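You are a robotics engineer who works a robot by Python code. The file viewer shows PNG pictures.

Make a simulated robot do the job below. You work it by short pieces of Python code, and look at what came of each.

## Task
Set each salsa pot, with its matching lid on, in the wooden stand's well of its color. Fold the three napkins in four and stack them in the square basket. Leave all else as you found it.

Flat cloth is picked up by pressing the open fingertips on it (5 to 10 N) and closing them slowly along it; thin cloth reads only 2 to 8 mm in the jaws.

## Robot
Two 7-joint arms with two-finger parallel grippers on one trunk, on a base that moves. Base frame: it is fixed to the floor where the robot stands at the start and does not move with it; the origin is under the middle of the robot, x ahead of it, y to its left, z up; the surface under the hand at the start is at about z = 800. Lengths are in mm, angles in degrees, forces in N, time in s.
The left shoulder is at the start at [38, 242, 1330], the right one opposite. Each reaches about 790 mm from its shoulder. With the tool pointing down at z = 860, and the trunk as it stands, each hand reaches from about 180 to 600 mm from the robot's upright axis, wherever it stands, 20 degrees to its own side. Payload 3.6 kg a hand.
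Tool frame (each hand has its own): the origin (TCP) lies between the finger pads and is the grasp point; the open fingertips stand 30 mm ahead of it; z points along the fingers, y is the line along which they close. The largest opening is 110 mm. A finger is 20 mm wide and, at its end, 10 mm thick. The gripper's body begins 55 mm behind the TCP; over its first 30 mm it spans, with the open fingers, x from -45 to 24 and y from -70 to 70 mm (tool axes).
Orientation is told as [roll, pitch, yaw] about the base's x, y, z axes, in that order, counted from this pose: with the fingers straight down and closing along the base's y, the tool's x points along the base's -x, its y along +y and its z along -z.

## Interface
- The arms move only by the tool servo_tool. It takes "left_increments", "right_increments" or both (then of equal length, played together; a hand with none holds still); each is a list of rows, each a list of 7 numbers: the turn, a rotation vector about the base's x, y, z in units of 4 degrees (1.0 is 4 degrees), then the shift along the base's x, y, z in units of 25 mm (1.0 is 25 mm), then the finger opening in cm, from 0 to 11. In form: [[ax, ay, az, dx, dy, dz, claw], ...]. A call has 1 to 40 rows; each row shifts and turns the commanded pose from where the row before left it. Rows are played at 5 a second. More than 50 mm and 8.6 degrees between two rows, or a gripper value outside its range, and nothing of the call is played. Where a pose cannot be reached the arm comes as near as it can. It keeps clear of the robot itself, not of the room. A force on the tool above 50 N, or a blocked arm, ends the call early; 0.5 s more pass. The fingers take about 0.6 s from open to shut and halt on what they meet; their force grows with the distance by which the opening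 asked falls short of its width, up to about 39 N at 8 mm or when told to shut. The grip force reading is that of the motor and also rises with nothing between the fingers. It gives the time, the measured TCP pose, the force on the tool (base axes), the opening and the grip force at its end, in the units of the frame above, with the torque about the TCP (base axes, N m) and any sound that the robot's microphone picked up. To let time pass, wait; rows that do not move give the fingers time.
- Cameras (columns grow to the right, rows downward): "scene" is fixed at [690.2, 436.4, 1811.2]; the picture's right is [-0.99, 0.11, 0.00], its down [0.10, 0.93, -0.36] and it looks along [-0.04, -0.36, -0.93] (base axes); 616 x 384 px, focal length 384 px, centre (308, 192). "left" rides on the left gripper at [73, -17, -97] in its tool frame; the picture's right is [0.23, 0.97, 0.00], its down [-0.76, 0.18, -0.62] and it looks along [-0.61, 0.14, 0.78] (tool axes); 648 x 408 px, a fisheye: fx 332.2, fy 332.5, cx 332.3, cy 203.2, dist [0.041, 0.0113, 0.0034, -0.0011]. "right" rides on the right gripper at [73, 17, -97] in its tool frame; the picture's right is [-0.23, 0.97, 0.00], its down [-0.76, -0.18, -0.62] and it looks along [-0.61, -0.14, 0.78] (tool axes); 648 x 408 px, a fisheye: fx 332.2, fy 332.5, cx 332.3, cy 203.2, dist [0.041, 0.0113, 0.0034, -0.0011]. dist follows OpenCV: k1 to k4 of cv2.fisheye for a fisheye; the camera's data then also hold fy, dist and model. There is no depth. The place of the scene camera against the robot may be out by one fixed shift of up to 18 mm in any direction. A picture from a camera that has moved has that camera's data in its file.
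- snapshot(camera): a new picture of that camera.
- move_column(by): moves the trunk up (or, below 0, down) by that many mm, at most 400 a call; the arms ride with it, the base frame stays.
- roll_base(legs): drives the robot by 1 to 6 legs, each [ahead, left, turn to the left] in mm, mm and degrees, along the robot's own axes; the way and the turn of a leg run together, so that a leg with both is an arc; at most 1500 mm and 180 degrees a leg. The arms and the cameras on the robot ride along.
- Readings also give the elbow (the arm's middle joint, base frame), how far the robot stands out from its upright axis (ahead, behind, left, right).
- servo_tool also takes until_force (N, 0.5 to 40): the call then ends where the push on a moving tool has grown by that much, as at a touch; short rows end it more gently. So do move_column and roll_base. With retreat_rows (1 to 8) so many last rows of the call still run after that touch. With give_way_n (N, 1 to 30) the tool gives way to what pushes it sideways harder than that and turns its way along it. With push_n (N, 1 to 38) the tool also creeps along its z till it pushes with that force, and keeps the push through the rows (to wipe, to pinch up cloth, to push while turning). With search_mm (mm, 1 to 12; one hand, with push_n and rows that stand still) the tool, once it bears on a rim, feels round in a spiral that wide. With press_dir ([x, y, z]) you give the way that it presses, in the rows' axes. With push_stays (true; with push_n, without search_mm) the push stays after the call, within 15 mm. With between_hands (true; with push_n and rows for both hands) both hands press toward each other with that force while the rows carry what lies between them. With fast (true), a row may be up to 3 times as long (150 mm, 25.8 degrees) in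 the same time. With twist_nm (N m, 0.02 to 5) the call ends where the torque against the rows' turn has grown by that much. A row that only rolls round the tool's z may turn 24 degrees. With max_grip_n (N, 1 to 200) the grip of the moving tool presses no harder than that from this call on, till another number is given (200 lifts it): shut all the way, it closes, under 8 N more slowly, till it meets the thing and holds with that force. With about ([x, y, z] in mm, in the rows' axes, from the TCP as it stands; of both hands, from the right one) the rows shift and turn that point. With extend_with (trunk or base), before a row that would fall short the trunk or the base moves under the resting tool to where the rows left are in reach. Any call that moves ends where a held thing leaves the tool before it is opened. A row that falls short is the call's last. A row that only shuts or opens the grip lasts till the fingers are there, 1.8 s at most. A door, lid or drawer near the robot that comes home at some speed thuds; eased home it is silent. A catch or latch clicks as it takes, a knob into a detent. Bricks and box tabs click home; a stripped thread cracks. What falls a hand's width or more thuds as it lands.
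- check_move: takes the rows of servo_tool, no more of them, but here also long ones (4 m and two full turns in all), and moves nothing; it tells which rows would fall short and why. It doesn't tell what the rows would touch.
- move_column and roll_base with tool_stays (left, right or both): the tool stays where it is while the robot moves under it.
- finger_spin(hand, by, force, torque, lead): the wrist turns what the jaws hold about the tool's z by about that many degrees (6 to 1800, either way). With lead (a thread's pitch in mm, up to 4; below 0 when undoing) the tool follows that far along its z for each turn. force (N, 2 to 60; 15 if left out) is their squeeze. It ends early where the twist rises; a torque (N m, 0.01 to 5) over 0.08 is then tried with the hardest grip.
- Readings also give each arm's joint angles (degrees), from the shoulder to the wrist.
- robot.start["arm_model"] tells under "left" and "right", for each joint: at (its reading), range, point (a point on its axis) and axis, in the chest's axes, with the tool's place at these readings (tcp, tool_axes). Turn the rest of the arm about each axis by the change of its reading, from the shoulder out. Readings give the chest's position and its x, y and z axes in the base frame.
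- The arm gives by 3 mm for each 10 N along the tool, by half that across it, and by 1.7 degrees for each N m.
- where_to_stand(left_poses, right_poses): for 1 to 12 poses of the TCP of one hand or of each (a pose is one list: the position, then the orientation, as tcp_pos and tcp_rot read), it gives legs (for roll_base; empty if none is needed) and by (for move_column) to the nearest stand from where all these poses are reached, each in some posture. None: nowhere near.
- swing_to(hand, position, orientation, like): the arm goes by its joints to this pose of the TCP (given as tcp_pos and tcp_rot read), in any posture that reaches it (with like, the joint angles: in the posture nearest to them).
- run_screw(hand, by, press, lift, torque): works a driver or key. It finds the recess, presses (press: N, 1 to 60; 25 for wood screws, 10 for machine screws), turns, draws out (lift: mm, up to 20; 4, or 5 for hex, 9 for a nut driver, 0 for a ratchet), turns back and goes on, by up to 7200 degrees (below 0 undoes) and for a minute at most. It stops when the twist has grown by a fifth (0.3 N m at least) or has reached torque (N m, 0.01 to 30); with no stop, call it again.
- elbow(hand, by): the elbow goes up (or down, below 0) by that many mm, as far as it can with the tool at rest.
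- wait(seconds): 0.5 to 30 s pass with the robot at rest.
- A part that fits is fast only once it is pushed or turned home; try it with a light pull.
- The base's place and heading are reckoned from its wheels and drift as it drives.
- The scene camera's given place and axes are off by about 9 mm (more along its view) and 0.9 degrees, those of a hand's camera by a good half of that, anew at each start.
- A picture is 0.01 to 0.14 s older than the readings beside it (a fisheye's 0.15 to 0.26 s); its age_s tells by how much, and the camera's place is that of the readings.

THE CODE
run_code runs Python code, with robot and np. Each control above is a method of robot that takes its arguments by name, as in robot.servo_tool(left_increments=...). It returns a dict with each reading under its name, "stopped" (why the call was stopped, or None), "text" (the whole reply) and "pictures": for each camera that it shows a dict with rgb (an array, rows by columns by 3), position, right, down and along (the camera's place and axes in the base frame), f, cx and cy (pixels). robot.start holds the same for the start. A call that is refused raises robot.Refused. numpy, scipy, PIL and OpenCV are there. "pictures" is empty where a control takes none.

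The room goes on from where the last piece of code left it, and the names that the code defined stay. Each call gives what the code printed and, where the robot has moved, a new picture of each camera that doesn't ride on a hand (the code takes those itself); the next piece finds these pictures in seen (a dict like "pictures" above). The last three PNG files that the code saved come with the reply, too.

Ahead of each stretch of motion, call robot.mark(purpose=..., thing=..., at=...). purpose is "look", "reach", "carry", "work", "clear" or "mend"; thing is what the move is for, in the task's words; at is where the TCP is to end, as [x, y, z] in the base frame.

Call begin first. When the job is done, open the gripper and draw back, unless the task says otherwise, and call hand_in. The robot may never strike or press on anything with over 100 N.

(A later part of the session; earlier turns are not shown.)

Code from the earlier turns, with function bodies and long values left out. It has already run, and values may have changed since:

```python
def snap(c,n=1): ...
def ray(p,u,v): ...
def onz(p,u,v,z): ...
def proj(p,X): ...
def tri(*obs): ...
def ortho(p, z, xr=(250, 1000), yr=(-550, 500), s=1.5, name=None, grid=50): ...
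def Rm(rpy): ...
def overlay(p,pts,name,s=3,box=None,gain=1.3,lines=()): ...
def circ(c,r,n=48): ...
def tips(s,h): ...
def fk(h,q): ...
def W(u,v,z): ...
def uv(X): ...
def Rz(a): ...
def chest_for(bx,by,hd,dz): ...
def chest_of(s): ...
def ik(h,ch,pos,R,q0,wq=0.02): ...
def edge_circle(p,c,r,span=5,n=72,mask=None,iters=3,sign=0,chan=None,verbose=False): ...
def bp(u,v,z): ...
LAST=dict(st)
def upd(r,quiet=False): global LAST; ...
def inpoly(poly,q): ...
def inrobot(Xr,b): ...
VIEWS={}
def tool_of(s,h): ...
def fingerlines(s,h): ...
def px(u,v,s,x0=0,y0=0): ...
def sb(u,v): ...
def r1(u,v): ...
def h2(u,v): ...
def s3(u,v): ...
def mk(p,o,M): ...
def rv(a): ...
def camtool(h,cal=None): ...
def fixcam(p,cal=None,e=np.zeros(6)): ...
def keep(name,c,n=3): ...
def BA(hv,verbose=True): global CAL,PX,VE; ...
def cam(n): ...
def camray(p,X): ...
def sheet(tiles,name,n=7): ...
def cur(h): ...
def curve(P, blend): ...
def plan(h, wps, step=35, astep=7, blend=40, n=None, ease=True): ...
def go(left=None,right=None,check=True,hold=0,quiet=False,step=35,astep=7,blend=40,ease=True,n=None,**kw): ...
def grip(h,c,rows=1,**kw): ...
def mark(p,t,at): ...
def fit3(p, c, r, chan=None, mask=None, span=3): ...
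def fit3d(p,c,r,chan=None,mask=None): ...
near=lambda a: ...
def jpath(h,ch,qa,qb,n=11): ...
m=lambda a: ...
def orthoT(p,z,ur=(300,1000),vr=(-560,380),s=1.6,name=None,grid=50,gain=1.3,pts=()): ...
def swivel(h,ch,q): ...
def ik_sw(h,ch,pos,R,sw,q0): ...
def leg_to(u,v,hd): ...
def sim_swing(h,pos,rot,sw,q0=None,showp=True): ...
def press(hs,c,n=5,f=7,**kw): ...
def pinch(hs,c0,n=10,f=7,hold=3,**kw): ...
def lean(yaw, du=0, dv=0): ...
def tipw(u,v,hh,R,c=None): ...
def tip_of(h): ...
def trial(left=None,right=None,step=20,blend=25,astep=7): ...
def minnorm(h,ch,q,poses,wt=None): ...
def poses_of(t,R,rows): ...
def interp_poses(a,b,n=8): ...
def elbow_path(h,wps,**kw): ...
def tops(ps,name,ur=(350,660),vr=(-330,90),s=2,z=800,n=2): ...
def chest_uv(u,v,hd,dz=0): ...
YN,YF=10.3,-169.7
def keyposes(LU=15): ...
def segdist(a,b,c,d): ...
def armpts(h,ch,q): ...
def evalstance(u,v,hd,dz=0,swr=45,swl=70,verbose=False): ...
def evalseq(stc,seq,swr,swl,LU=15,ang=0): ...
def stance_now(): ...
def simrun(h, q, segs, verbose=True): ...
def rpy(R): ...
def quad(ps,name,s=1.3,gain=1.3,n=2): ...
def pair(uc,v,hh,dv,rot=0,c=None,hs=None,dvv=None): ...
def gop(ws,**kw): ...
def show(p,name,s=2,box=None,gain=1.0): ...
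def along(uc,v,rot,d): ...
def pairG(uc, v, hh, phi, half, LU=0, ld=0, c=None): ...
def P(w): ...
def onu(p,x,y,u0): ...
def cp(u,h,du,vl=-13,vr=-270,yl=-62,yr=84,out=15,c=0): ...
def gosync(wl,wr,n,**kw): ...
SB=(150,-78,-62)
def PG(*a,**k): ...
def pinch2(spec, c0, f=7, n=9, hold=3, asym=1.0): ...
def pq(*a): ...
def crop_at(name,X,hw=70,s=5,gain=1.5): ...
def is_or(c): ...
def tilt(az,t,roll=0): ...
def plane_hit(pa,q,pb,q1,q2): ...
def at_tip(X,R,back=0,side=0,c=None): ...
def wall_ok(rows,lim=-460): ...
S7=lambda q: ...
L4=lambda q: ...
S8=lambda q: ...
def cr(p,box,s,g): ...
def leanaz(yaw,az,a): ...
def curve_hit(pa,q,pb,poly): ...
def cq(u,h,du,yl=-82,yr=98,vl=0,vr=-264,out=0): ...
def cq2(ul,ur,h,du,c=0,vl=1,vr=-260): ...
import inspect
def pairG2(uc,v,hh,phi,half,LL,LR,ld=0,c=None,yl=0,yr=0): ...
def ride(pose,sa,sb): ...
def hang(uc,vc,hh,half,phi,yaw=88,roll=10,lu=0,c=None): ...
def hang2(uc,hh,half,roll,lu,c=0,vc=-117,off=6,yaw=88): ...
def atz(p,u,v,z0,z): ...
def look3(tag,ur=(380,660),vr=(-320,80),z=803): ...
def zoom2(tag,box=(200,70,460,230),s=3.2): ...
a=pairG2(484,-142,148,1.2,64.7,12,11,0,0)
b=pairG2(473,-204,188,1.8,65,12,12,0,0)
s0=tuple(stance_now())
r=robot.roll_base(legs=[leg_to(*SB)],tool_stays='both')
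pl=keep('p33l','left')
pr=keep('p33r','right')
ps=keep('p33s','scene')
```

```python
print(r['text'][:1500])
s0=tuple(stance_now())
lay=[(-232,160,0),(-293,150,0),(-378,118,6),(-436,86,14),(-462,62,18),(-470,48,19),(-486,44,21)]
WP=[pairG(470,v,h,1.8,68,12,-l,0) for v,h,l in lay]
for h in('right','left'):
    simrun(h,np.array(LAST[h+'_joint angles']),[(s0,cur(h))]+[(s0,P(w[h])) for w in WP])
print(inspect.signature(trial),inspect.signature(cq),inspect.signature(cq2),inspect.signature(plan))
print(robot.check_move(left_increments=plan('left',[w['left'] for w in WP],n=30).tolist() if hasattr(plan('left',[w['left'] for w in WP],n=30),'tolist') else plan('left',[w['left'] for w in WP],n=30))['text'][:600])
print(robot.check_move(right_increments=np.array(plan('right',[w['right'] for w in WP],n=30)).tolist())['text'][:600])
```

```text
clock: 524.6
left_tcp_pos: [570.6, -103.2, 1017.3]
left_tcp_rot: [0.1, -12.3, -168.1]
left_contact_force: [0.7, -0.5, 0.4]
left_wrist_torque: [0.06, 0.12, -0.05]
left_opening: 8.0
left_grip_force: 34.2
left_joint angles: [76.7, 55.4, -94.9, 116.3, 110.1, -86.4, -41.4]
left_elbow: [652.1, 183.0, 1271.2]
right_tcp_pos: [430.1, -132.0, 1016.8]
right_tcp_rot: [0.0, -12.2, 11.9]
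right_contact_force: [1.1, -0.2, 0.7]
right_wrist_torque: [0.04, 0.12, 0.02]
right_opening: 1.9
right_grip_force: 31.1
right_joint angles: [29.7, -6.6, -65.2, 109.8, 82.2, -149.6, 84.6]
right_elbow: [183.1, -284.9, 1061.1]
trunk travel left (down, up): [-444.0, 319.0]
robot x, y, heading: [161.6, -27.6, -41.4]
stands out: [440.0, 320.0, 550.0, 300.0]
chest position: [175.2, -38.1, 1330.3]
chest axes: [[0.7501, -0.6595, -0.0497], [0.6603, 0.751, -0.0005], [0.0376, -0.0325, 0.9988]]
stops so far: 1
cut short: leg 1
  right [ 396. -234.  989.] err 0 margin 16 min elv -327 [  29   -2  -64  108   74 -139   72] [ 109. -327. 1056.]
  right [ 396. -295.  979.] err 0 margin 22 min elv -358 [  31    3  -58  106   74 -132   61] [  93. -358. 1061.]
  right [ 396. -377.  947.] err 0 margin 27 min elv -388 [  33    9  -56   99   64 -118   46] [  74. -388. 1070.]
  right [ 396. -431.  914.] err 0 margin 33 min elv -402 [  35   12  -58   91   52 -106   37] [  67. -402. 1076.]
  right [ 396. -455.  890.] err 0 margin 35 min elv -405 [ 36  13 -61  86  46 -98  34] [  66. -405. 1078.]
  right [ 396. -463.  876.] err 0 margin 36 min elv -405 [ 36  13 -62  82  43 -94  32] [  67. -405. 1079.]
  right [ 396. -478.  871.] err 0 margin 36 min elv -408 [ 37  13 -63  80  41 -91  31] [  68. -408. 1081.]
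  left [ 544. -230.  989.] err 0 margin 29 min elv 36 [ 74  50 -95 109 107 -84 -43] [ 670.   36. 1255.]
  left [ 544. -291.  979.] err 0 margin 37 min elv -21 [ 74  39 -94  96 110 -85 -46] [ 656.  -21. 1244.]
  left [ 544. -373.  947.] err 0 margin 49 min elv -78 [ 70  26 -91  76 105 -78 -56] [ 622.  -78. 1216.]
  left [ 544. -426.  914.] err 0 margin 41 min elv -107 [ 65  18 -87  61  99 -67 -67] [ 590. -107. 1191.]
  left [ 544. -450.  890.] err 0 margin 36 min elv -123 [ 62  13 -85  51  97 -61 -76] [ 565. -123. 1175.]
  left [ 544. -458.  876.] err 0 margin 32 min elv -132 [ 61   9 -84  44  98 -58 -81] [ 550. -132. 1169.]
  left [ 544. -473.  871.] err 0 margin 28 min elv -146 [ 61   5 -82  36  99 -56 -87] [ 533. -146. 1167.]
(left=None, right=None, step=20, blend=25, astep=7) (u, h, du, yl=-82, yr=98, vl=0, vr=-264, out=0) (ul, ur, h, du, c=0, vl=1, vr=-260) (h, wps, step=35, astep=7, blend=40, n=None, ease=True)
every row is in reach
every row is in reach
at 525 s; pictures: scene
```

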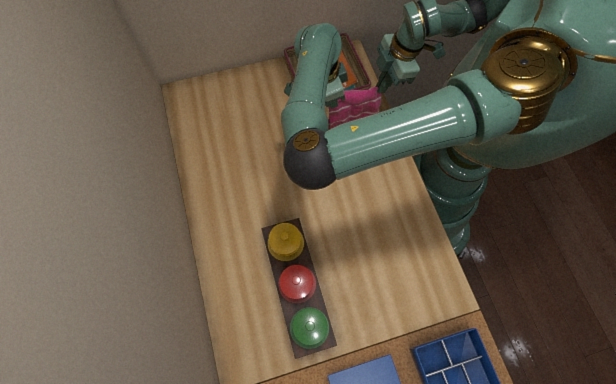

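```python
w=pairG(470,-230,166,1.8,69,12,0,0)
gosync([w['left']],[w['right']],4)
print(tip_of('left'),tip_of('right'))
pl=keep('p34l','left'); pr=keep('p34r','right'); ps=keep('p34s','scene')
show(pl,'b.png',s=5,box=(230,0,430,200),gain=1.4); show(pr,'c.png',s=5,box=(220,0,420,200),gain=1.3); show(ps,'a.png',s=8,box=(290,60,410,150),gain=1.3)
```

```text
t 526.5 stopped: None
  left uvz [ 545.  -228.2  994.6] rot [0.0, -12.0, -168.1] F [0.3, -0.2, 0.5] op 2.9 gf 14.1 q [74, 50, -95, 110, 108, -85, -43] el [ 671.   39. 1258.]
  right uvz [ 395.3 -232.8  995.3] rot [0.1, -12.2, 11.9] F [1.4, -0.1, 0.7] op 1.9 gf 30.7 q [31, -1, -66, 109, 77, -139, 76] el [ 113. -339. 1062.]
  extra {"left joints allow a turn about the tool's z of": [130.0, -220.0], "right joints allow a turn about the tool's z of": [60.0, -250.0], 'stops so far': 1}
[ 538.7 -228.4  965.3] [ 401.7 -232.6  966. ]
at 527 s; pictures: scene, b.png, c.png, a.png
```

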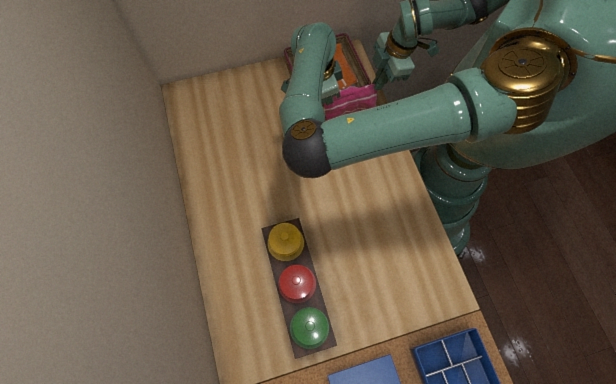

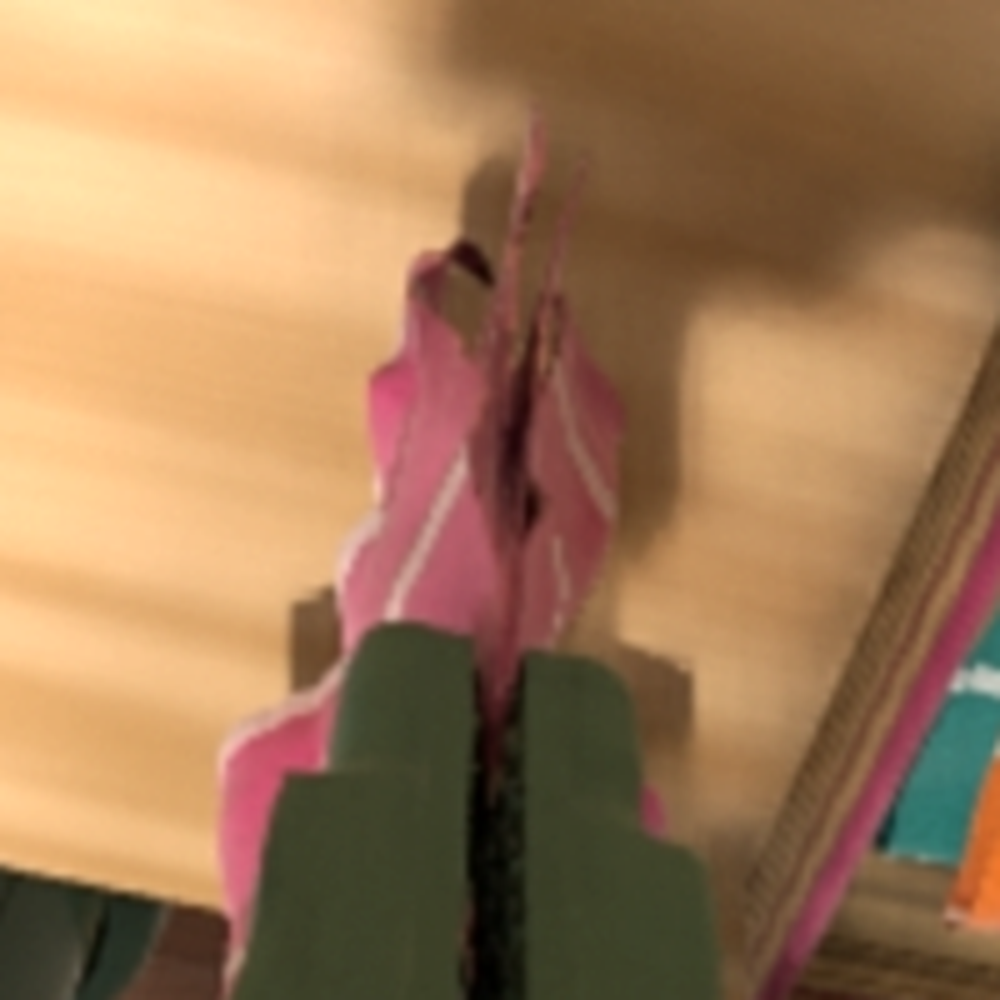

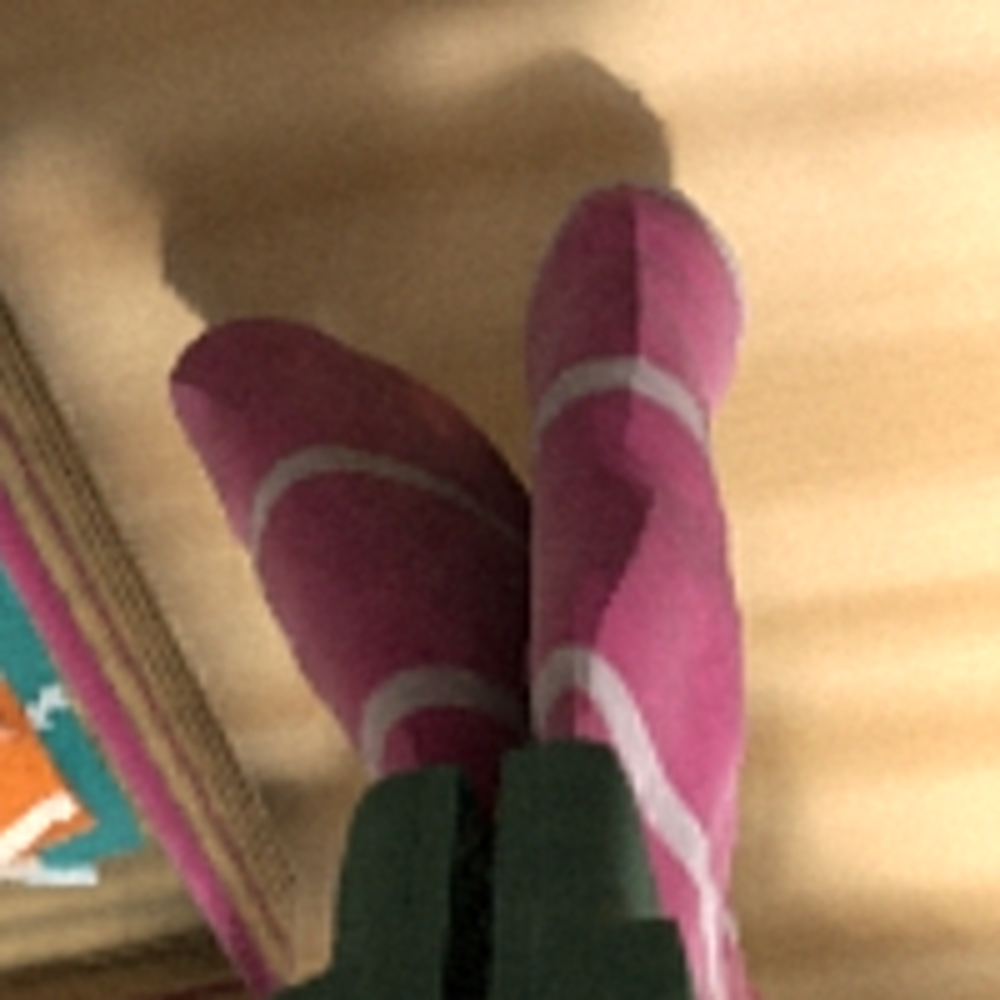

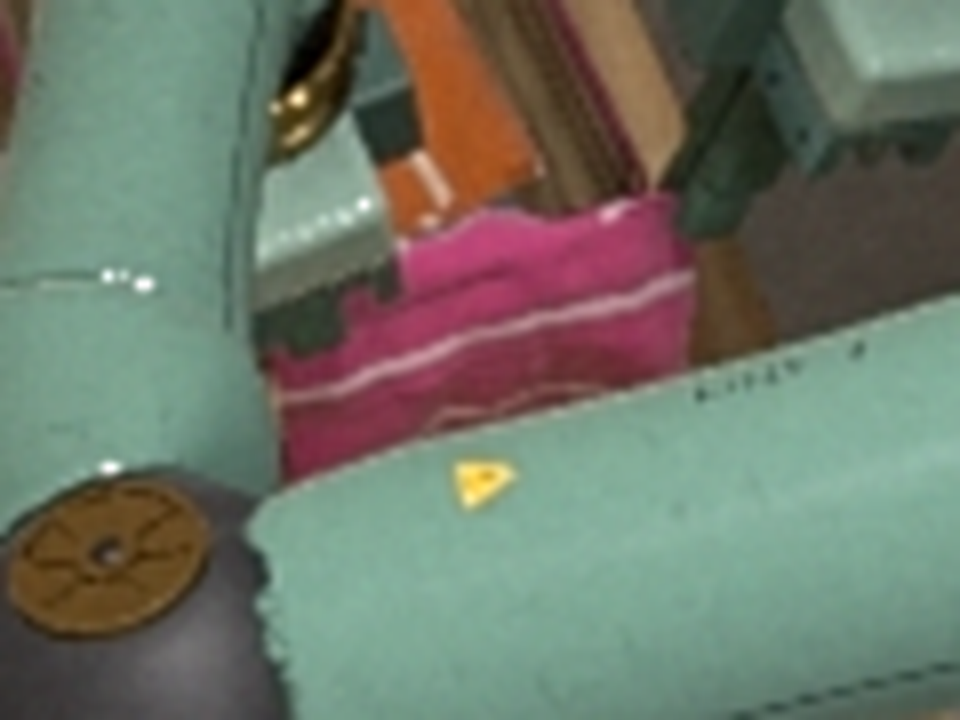

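```python
lay=[(-250,152,0),(-293,146,0),(-378,114,6),(-436,82,14),(-461,60,18),(-467,46,19)]
WP=[pairG(470,v,h,1.8,68.7,12,-l,0) for v,h,l in lay]
gosync([w['left'] for w in WP],[w['right'] for w in WP],19)
print(tip_of('left'),tip_of('right'))
pl=keep('p35l','left'); pr=keep('p35r','right'); ps=keep('p35s','scene')
show(pl,'a.png',s=2,gain=1.2); show(pr,'b.png',s=2,gain=1.2); show(ps,'c.png',s=5,box=(250,10,450,200),gain=1.3)
```

```text
t 531.4 stopped: None
  left uvz [ 544.4 -454.9  873.7] rot [19.2, -11.9, -169.9] F [0.7, -0.3, 0.5] op 2.9 gf 14.2 q [60, 10, -82, 44, 96, -59, -81] el [ 550. -128. 1165.]
  right uvz [ 394.6 -459.7  873.9] rot [-19.2, -11.6, 14.1] F [1.1, -0.1, 0.6] op 1.9 gf 30.9 q [37, 13, -64, 83, 44, -93, 34] el [  67. -408. 1081.]
  extra {"left joints allow a turn about the tool's z of": [90.0, -260.0], "right joints allow a turn about the tool's z of": [130.0, -240.0], 'stops so far': 1}
[ 538.6 -464.7  846. ] [ 400.9 -469.1  846.1]
at 531 s; pictures: scene, a.png, b.png, c.png
```

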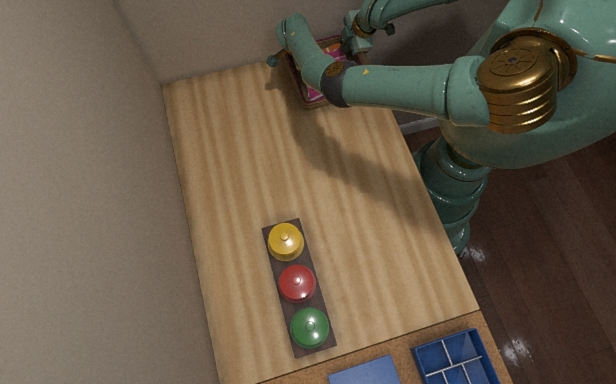

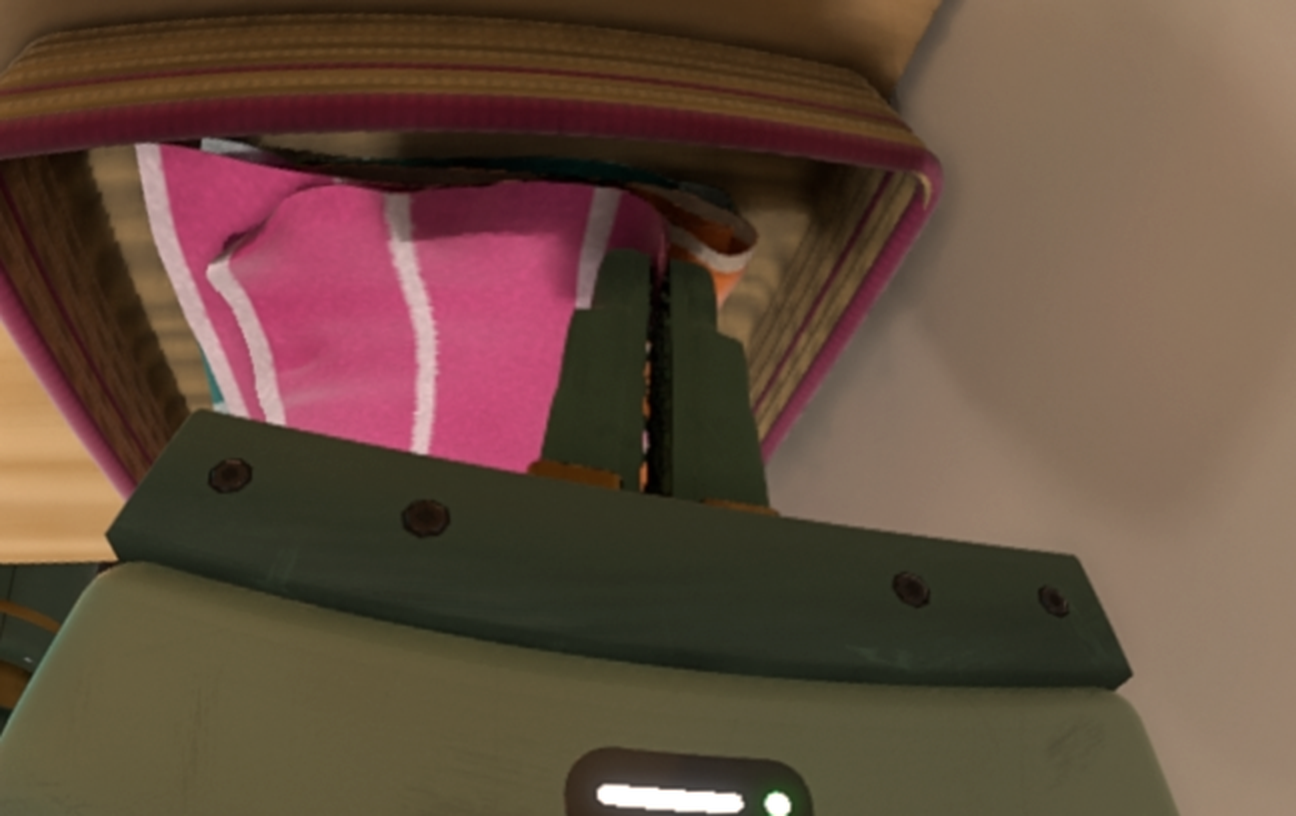

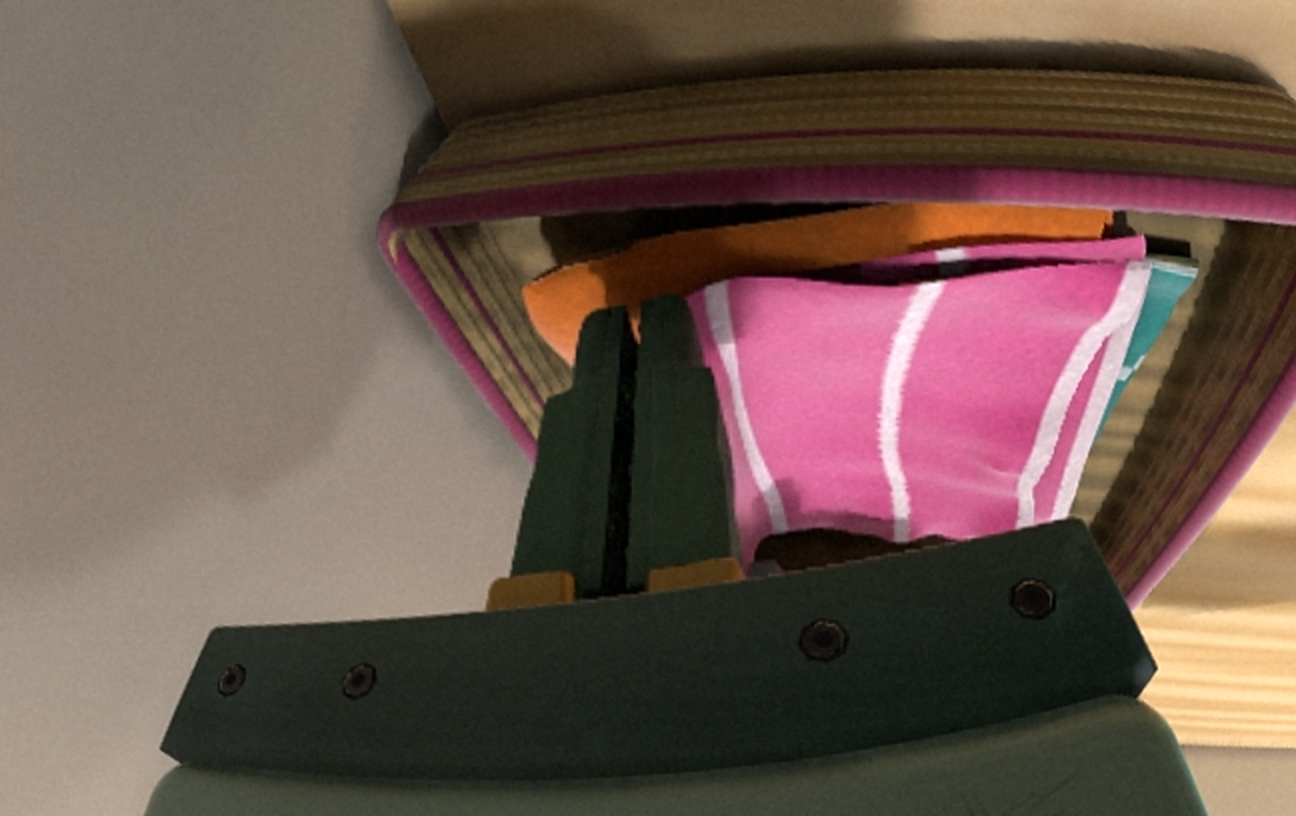

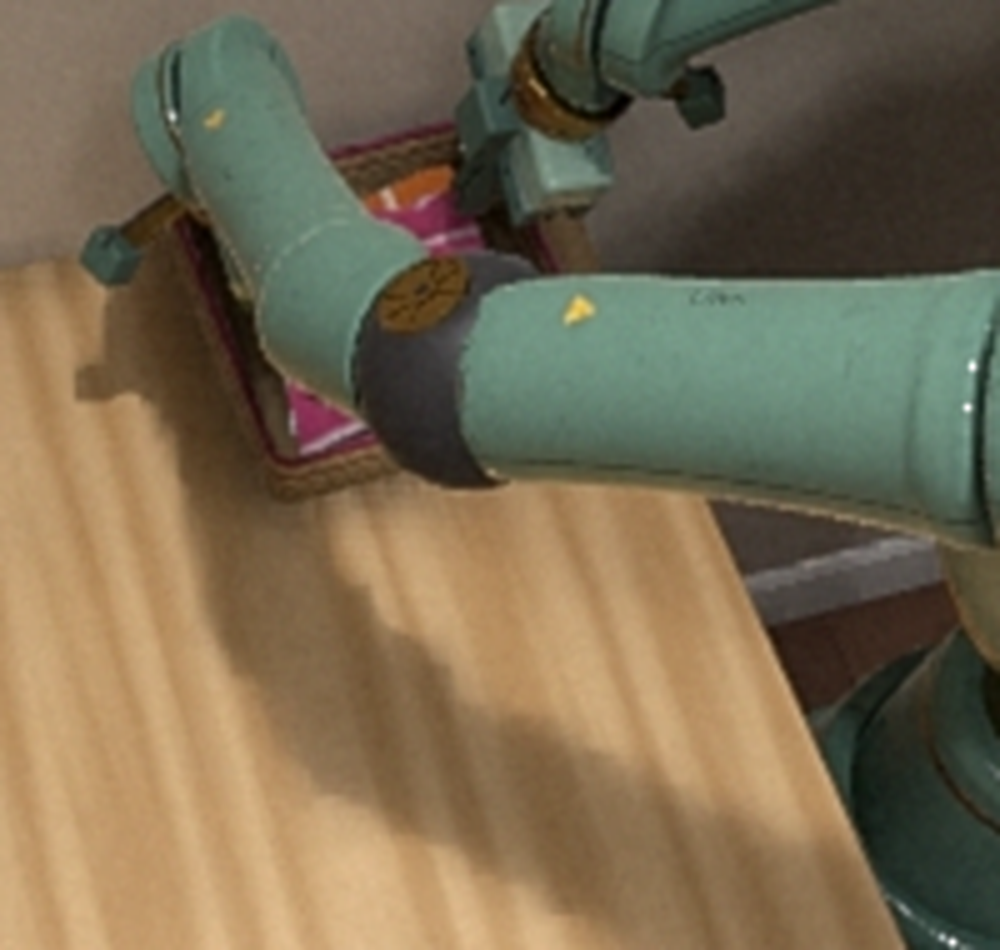

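```python
WP=[pairG(469,-471,38,1.8,68.7,12,-20,0)]
gosync([w['left'] for w in WP],[w['right'] for w in WP],2)
mark('clear','pink napkin',pairG(470,-436,130,1.8,69,12,-10,3.6)['right'][0])
WP=[pairG(469,-485,39,1.8,68.7,12,-21,2.4)]
gosync([w['left'] for w in WP],[w['right'] for w in WP],5)
WP=[pairG(469,-485,78,1.8,69,12,-21,2.4),pairG(470,-436,130,1.8,69,12,-10,4.4)]
gosync([w['left'] for w in WP],[w['right'] for w in WP],8)
pl=keep('p36l','left'); pr=keep('p36r','right'); ps=keep('p36s','scene')
show(pl,'a.png',s=3,box=(130,0,560,280),gain=1.2); show(pr,'b.png',s=3,box=(160,0,590,280),gain=1.2)
tops([pl,pr],'c.png',ur=(340,600),vr=(-560,-300),s=3,z=830,n=2)
```

```text
t 532.2 stopped: None
  left uvz [ 543.5 -458.6  865.1] rot [20.4, -11.7, -169.8] F [1.1, 0.0, 0.1] op 2.9 gf 14.1 q [59, 8, -82, 42, 96, -56, -84] el [ 542. -131. 1161.]
  right uvz [ 394.4 -463.4  865.2] rot [-20.2, -11.7, 14.3] F [1.1, -0.3, 0.8] op 1.9 gf 31.2 q [37, 13, -65, 81, 42, -91, 33] el [  67. -408. 1081.]
  extra {"left joints allow a turn about the tool's z of": [80.0, -260.0], "right joints allow a turn about the tool's z of": [130.0, -240.0], 'stops so far': 1}
t 533.8 stopped: None
  left uvz [ 543.7 -471.9  867.3] rot [21.2, -11.8, -170.0] F [1.4, -0.1, 0.2] op 24.6 gf 0.0 q [60, 4, -80, 35, 97, -56, -88] el [ 527. -145. 1164.]
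  right uvz [ 393.9 -476.3  866.3] rot [-21.5, -11.4, 14.6] F [1.0, -0.3, 0.9] op 24.6 gf 0.1 q [38, 14, -65, 80, 42, -90, 32] el [  67. -412. 1083.]
  extra {"left joints allow a turn about the tool's z of": [80.0, -260.0], "right joints allow a turn about the tool's z of": [130.0, -240.0], 'stops so far': 1}
t 535.8 stopped: None
  left uvz [ 545.2 -427.7  958.5] rot [10.4, -12.0, -169.2] F [0.9, -0.5, 0.2] op 42.2 gf 0.1 q [70, 18, -86, 64, 105, -77, -62] el [ 597. -112. 1214.]
  right uvz [ 394.7 -433.5  959.5] rot [-10.2, -12.3, 12.8] F [0.9, -0.2, 0.7] op 42.2 gf 0.0 q [38, 13, -55, 97, 64, -115, 41] el [  69. -415. 1087.]
  extra {"left joints allow a turn about the tool's z of": [110.0, -260.0], "right joints allow a turn about the tool's z of": [130.0, -220.0], 'stops so far': 1}
at 536 s; pictures: scene, a.png, b.png, c.png
```

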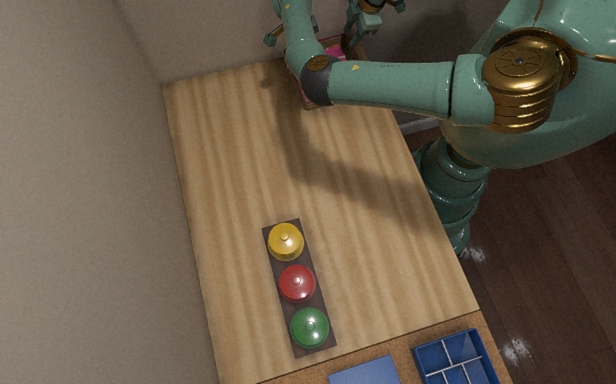

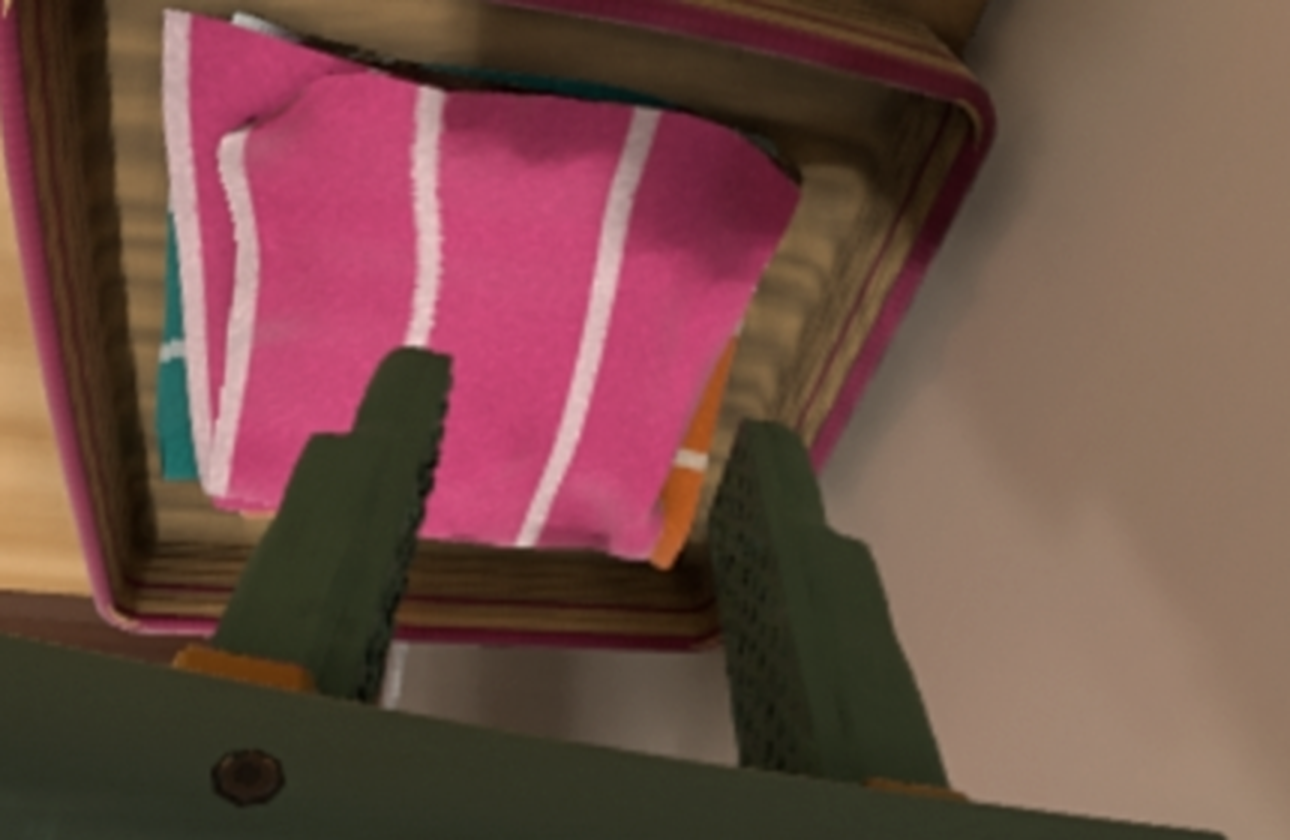

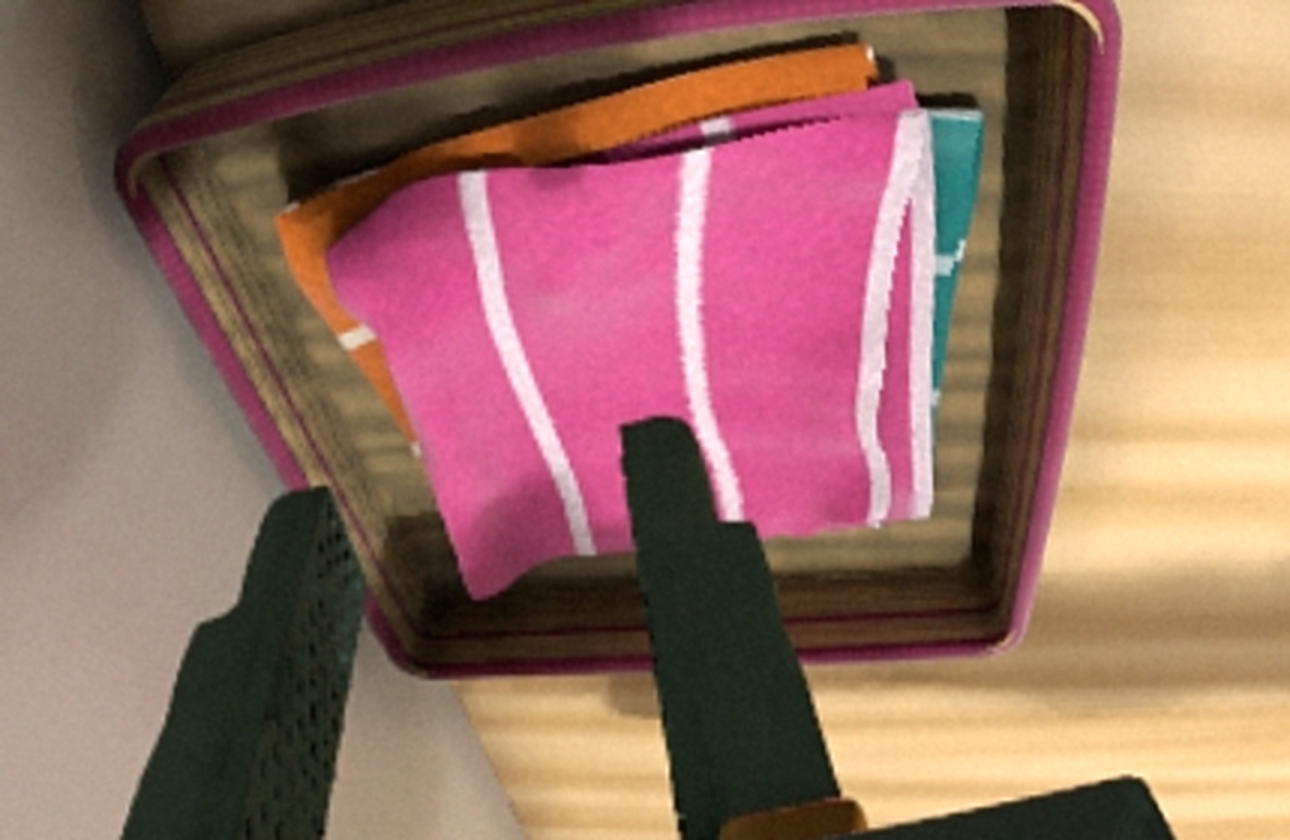

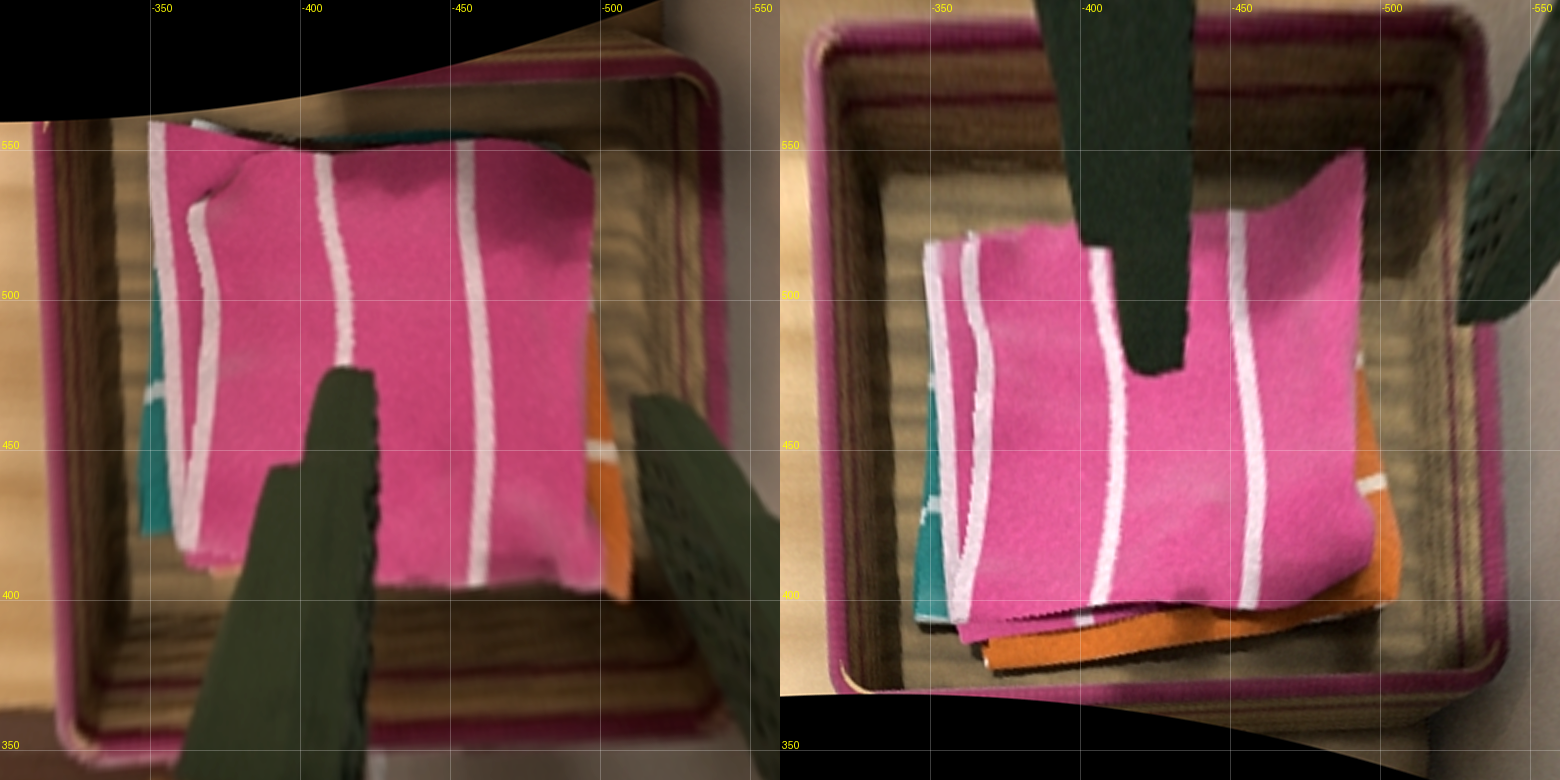

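```python
fl=fixcam(VIEWS['p36l']); fr=fixcam(VIEWS['p36r'])
def T(a,b):
    X,e=tri((fl,a[0]/3+130,a[1]/3),(fr,b[0]/3+160,b[1]/3)); return uv(X),e
for nm,a,b in (('top layer corner',(226,135),(880,527)),('2nd layer corner',(165,11),(931,516)),('far right',(801,185),(473,600)),('near right',(650,560),(328,255)),('near left',(212,495),(915,110)),('orange nr',(667,570),(277,213)),('teal nl',(165,480),(982,110)),('stripe far',(431,88),(733,540)),('stripe2 far',(648,110),(584,553)),('stripe2 near',(526,545),(472,172))):
    print(nm,T(a,b))
show(VIEWS['p36l'],'a.png',s=10,box=(170,0,290,90),gain=1.4); show(VIEWS['p36r'],'b.png',s=10,box=(390,120,490,200),gain=1.3)
```

```text
top layer corner (array([ 528.7, -362.5,  825. ]), [1.2, 1.2])
2nd layer corner (array([ 548.8, -342.2,  803. ]), [1.9, 1.9])
far right (array([ 545.2, -493.3,  835.1]), [1.5, 1.5])
near right (array([ 410.8, -496.3,  835.8]), [2.9, 2.9])
near left (array([ 399.8, -357.8,  814.8]), [1.5, 1.5])
orange nr (array([ 400. , -507.1,  830.1]), [2.5, 2.5])
teal nl (array([ 401.7, -341.8,  811.8]), [1.8, 1.8])
stripe far (array([ 542.6, -407.7,  816. ]), [0.8, 0.8])
stripe2 far (array([ 546.8, -458.1,  815.4]), [1.4, 1.4])
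stripe2 near (array([ 400.3, -459.1,  825.1]), [2.3, 2.3])
at 536 s; pictures: a.png, b.png
```

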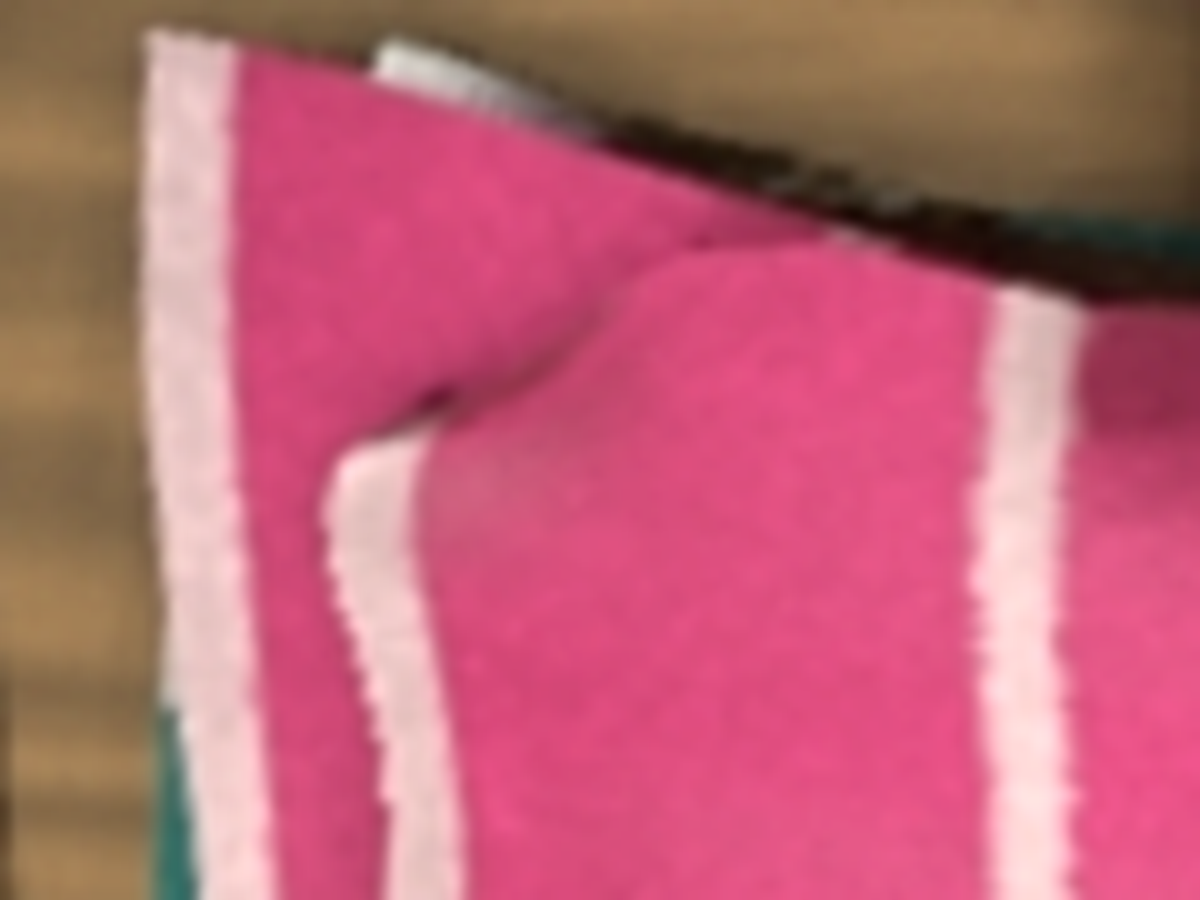

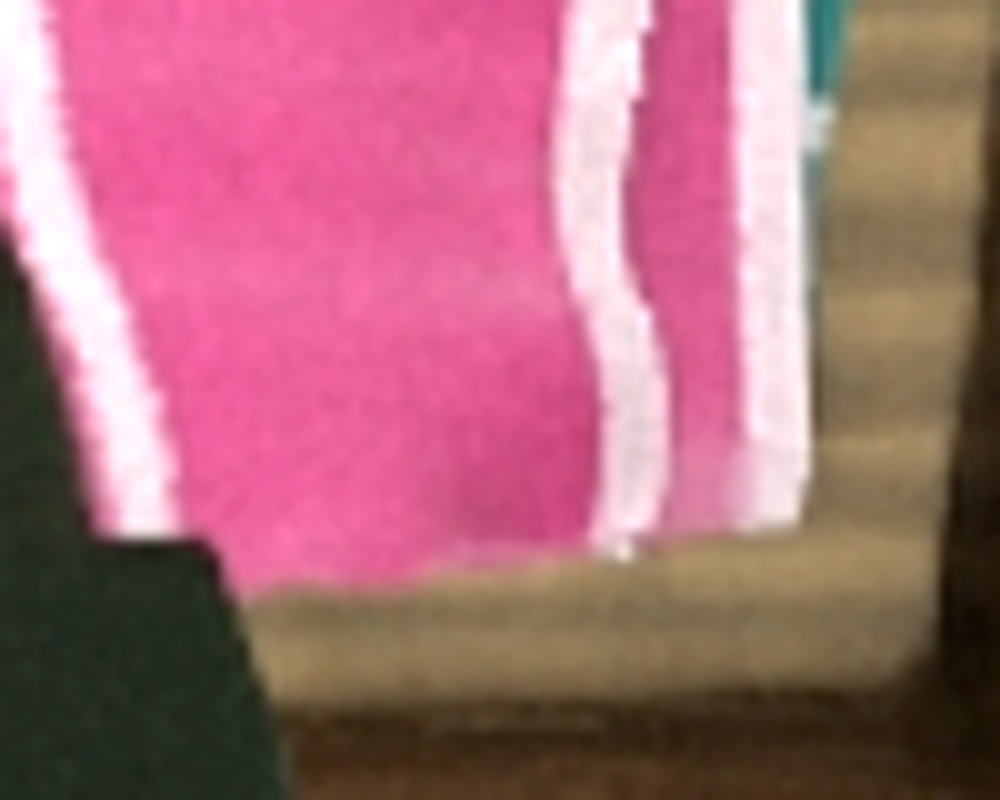

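```python
wl=tipw(560,-130,215,Rz(25)@lean(YF,6,0),7.0); wr=tipw(385,-300,200,Rz(0)@lean(YN,-14,0),7.0)
s0=tuple(stance_now())
for h,w in(('right',wr),('left',wl)): simrun(h,np.array(LAST[h+'_joint angles']),[(s0,cur(h)),(s0,P(w))])
mark('clear','pink napkin',wl[0])
gosync([wl],[wr],12)
pl=keep('fl','left'); pr=keep('fr','right'); ps=keep('fs','scene',5)
show(ps,'a.png',s=2.5,gain=1.3); show(pl,'b.png',s=2,gain=1.2); show(pr,'c.png',s=2,gain=1.1)
```

```text
right [ 378. -300. 1029.] err 0 margin 22 min elv -410 [  36    7  -59  116   87 -142   77] [  92. -388. 1077.]
  left [ 563. -129. 1045.] err 0 margin 12 min elv -70 [ 79  72 -96 132 104 -88 -16] [ 667.  148. 1298.]
t 539.0 stopped: None
  left uvz [ 561.8 -129.1 1044.4] rot [-0.1, -5.7, -144.4] F [0.6, -0.2, 0.1] op 70.4 gf 0.1 q [79, 71, -96, 132, 104, -89, -15] el [ 668.  147. 1297.]
  right uvz [ 376.7 -299.9 1029.1] rot [0.1, -13.8, 10.3] F [1.2, -0.4, 0.9] op 70.4 gf 0.1 q [38, 8, -60, 116, 88, -140, 77] el [  92. -395. 1081.]
  extra {"left joints allow a turn about the tool's z of": [150.0, -190.0], "right joints allow a turn about the tool's z of": [100.0, -250.0], 'stops so far': 1}
at 539 s; pictures: scene, a.png, b.png, c.png
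```

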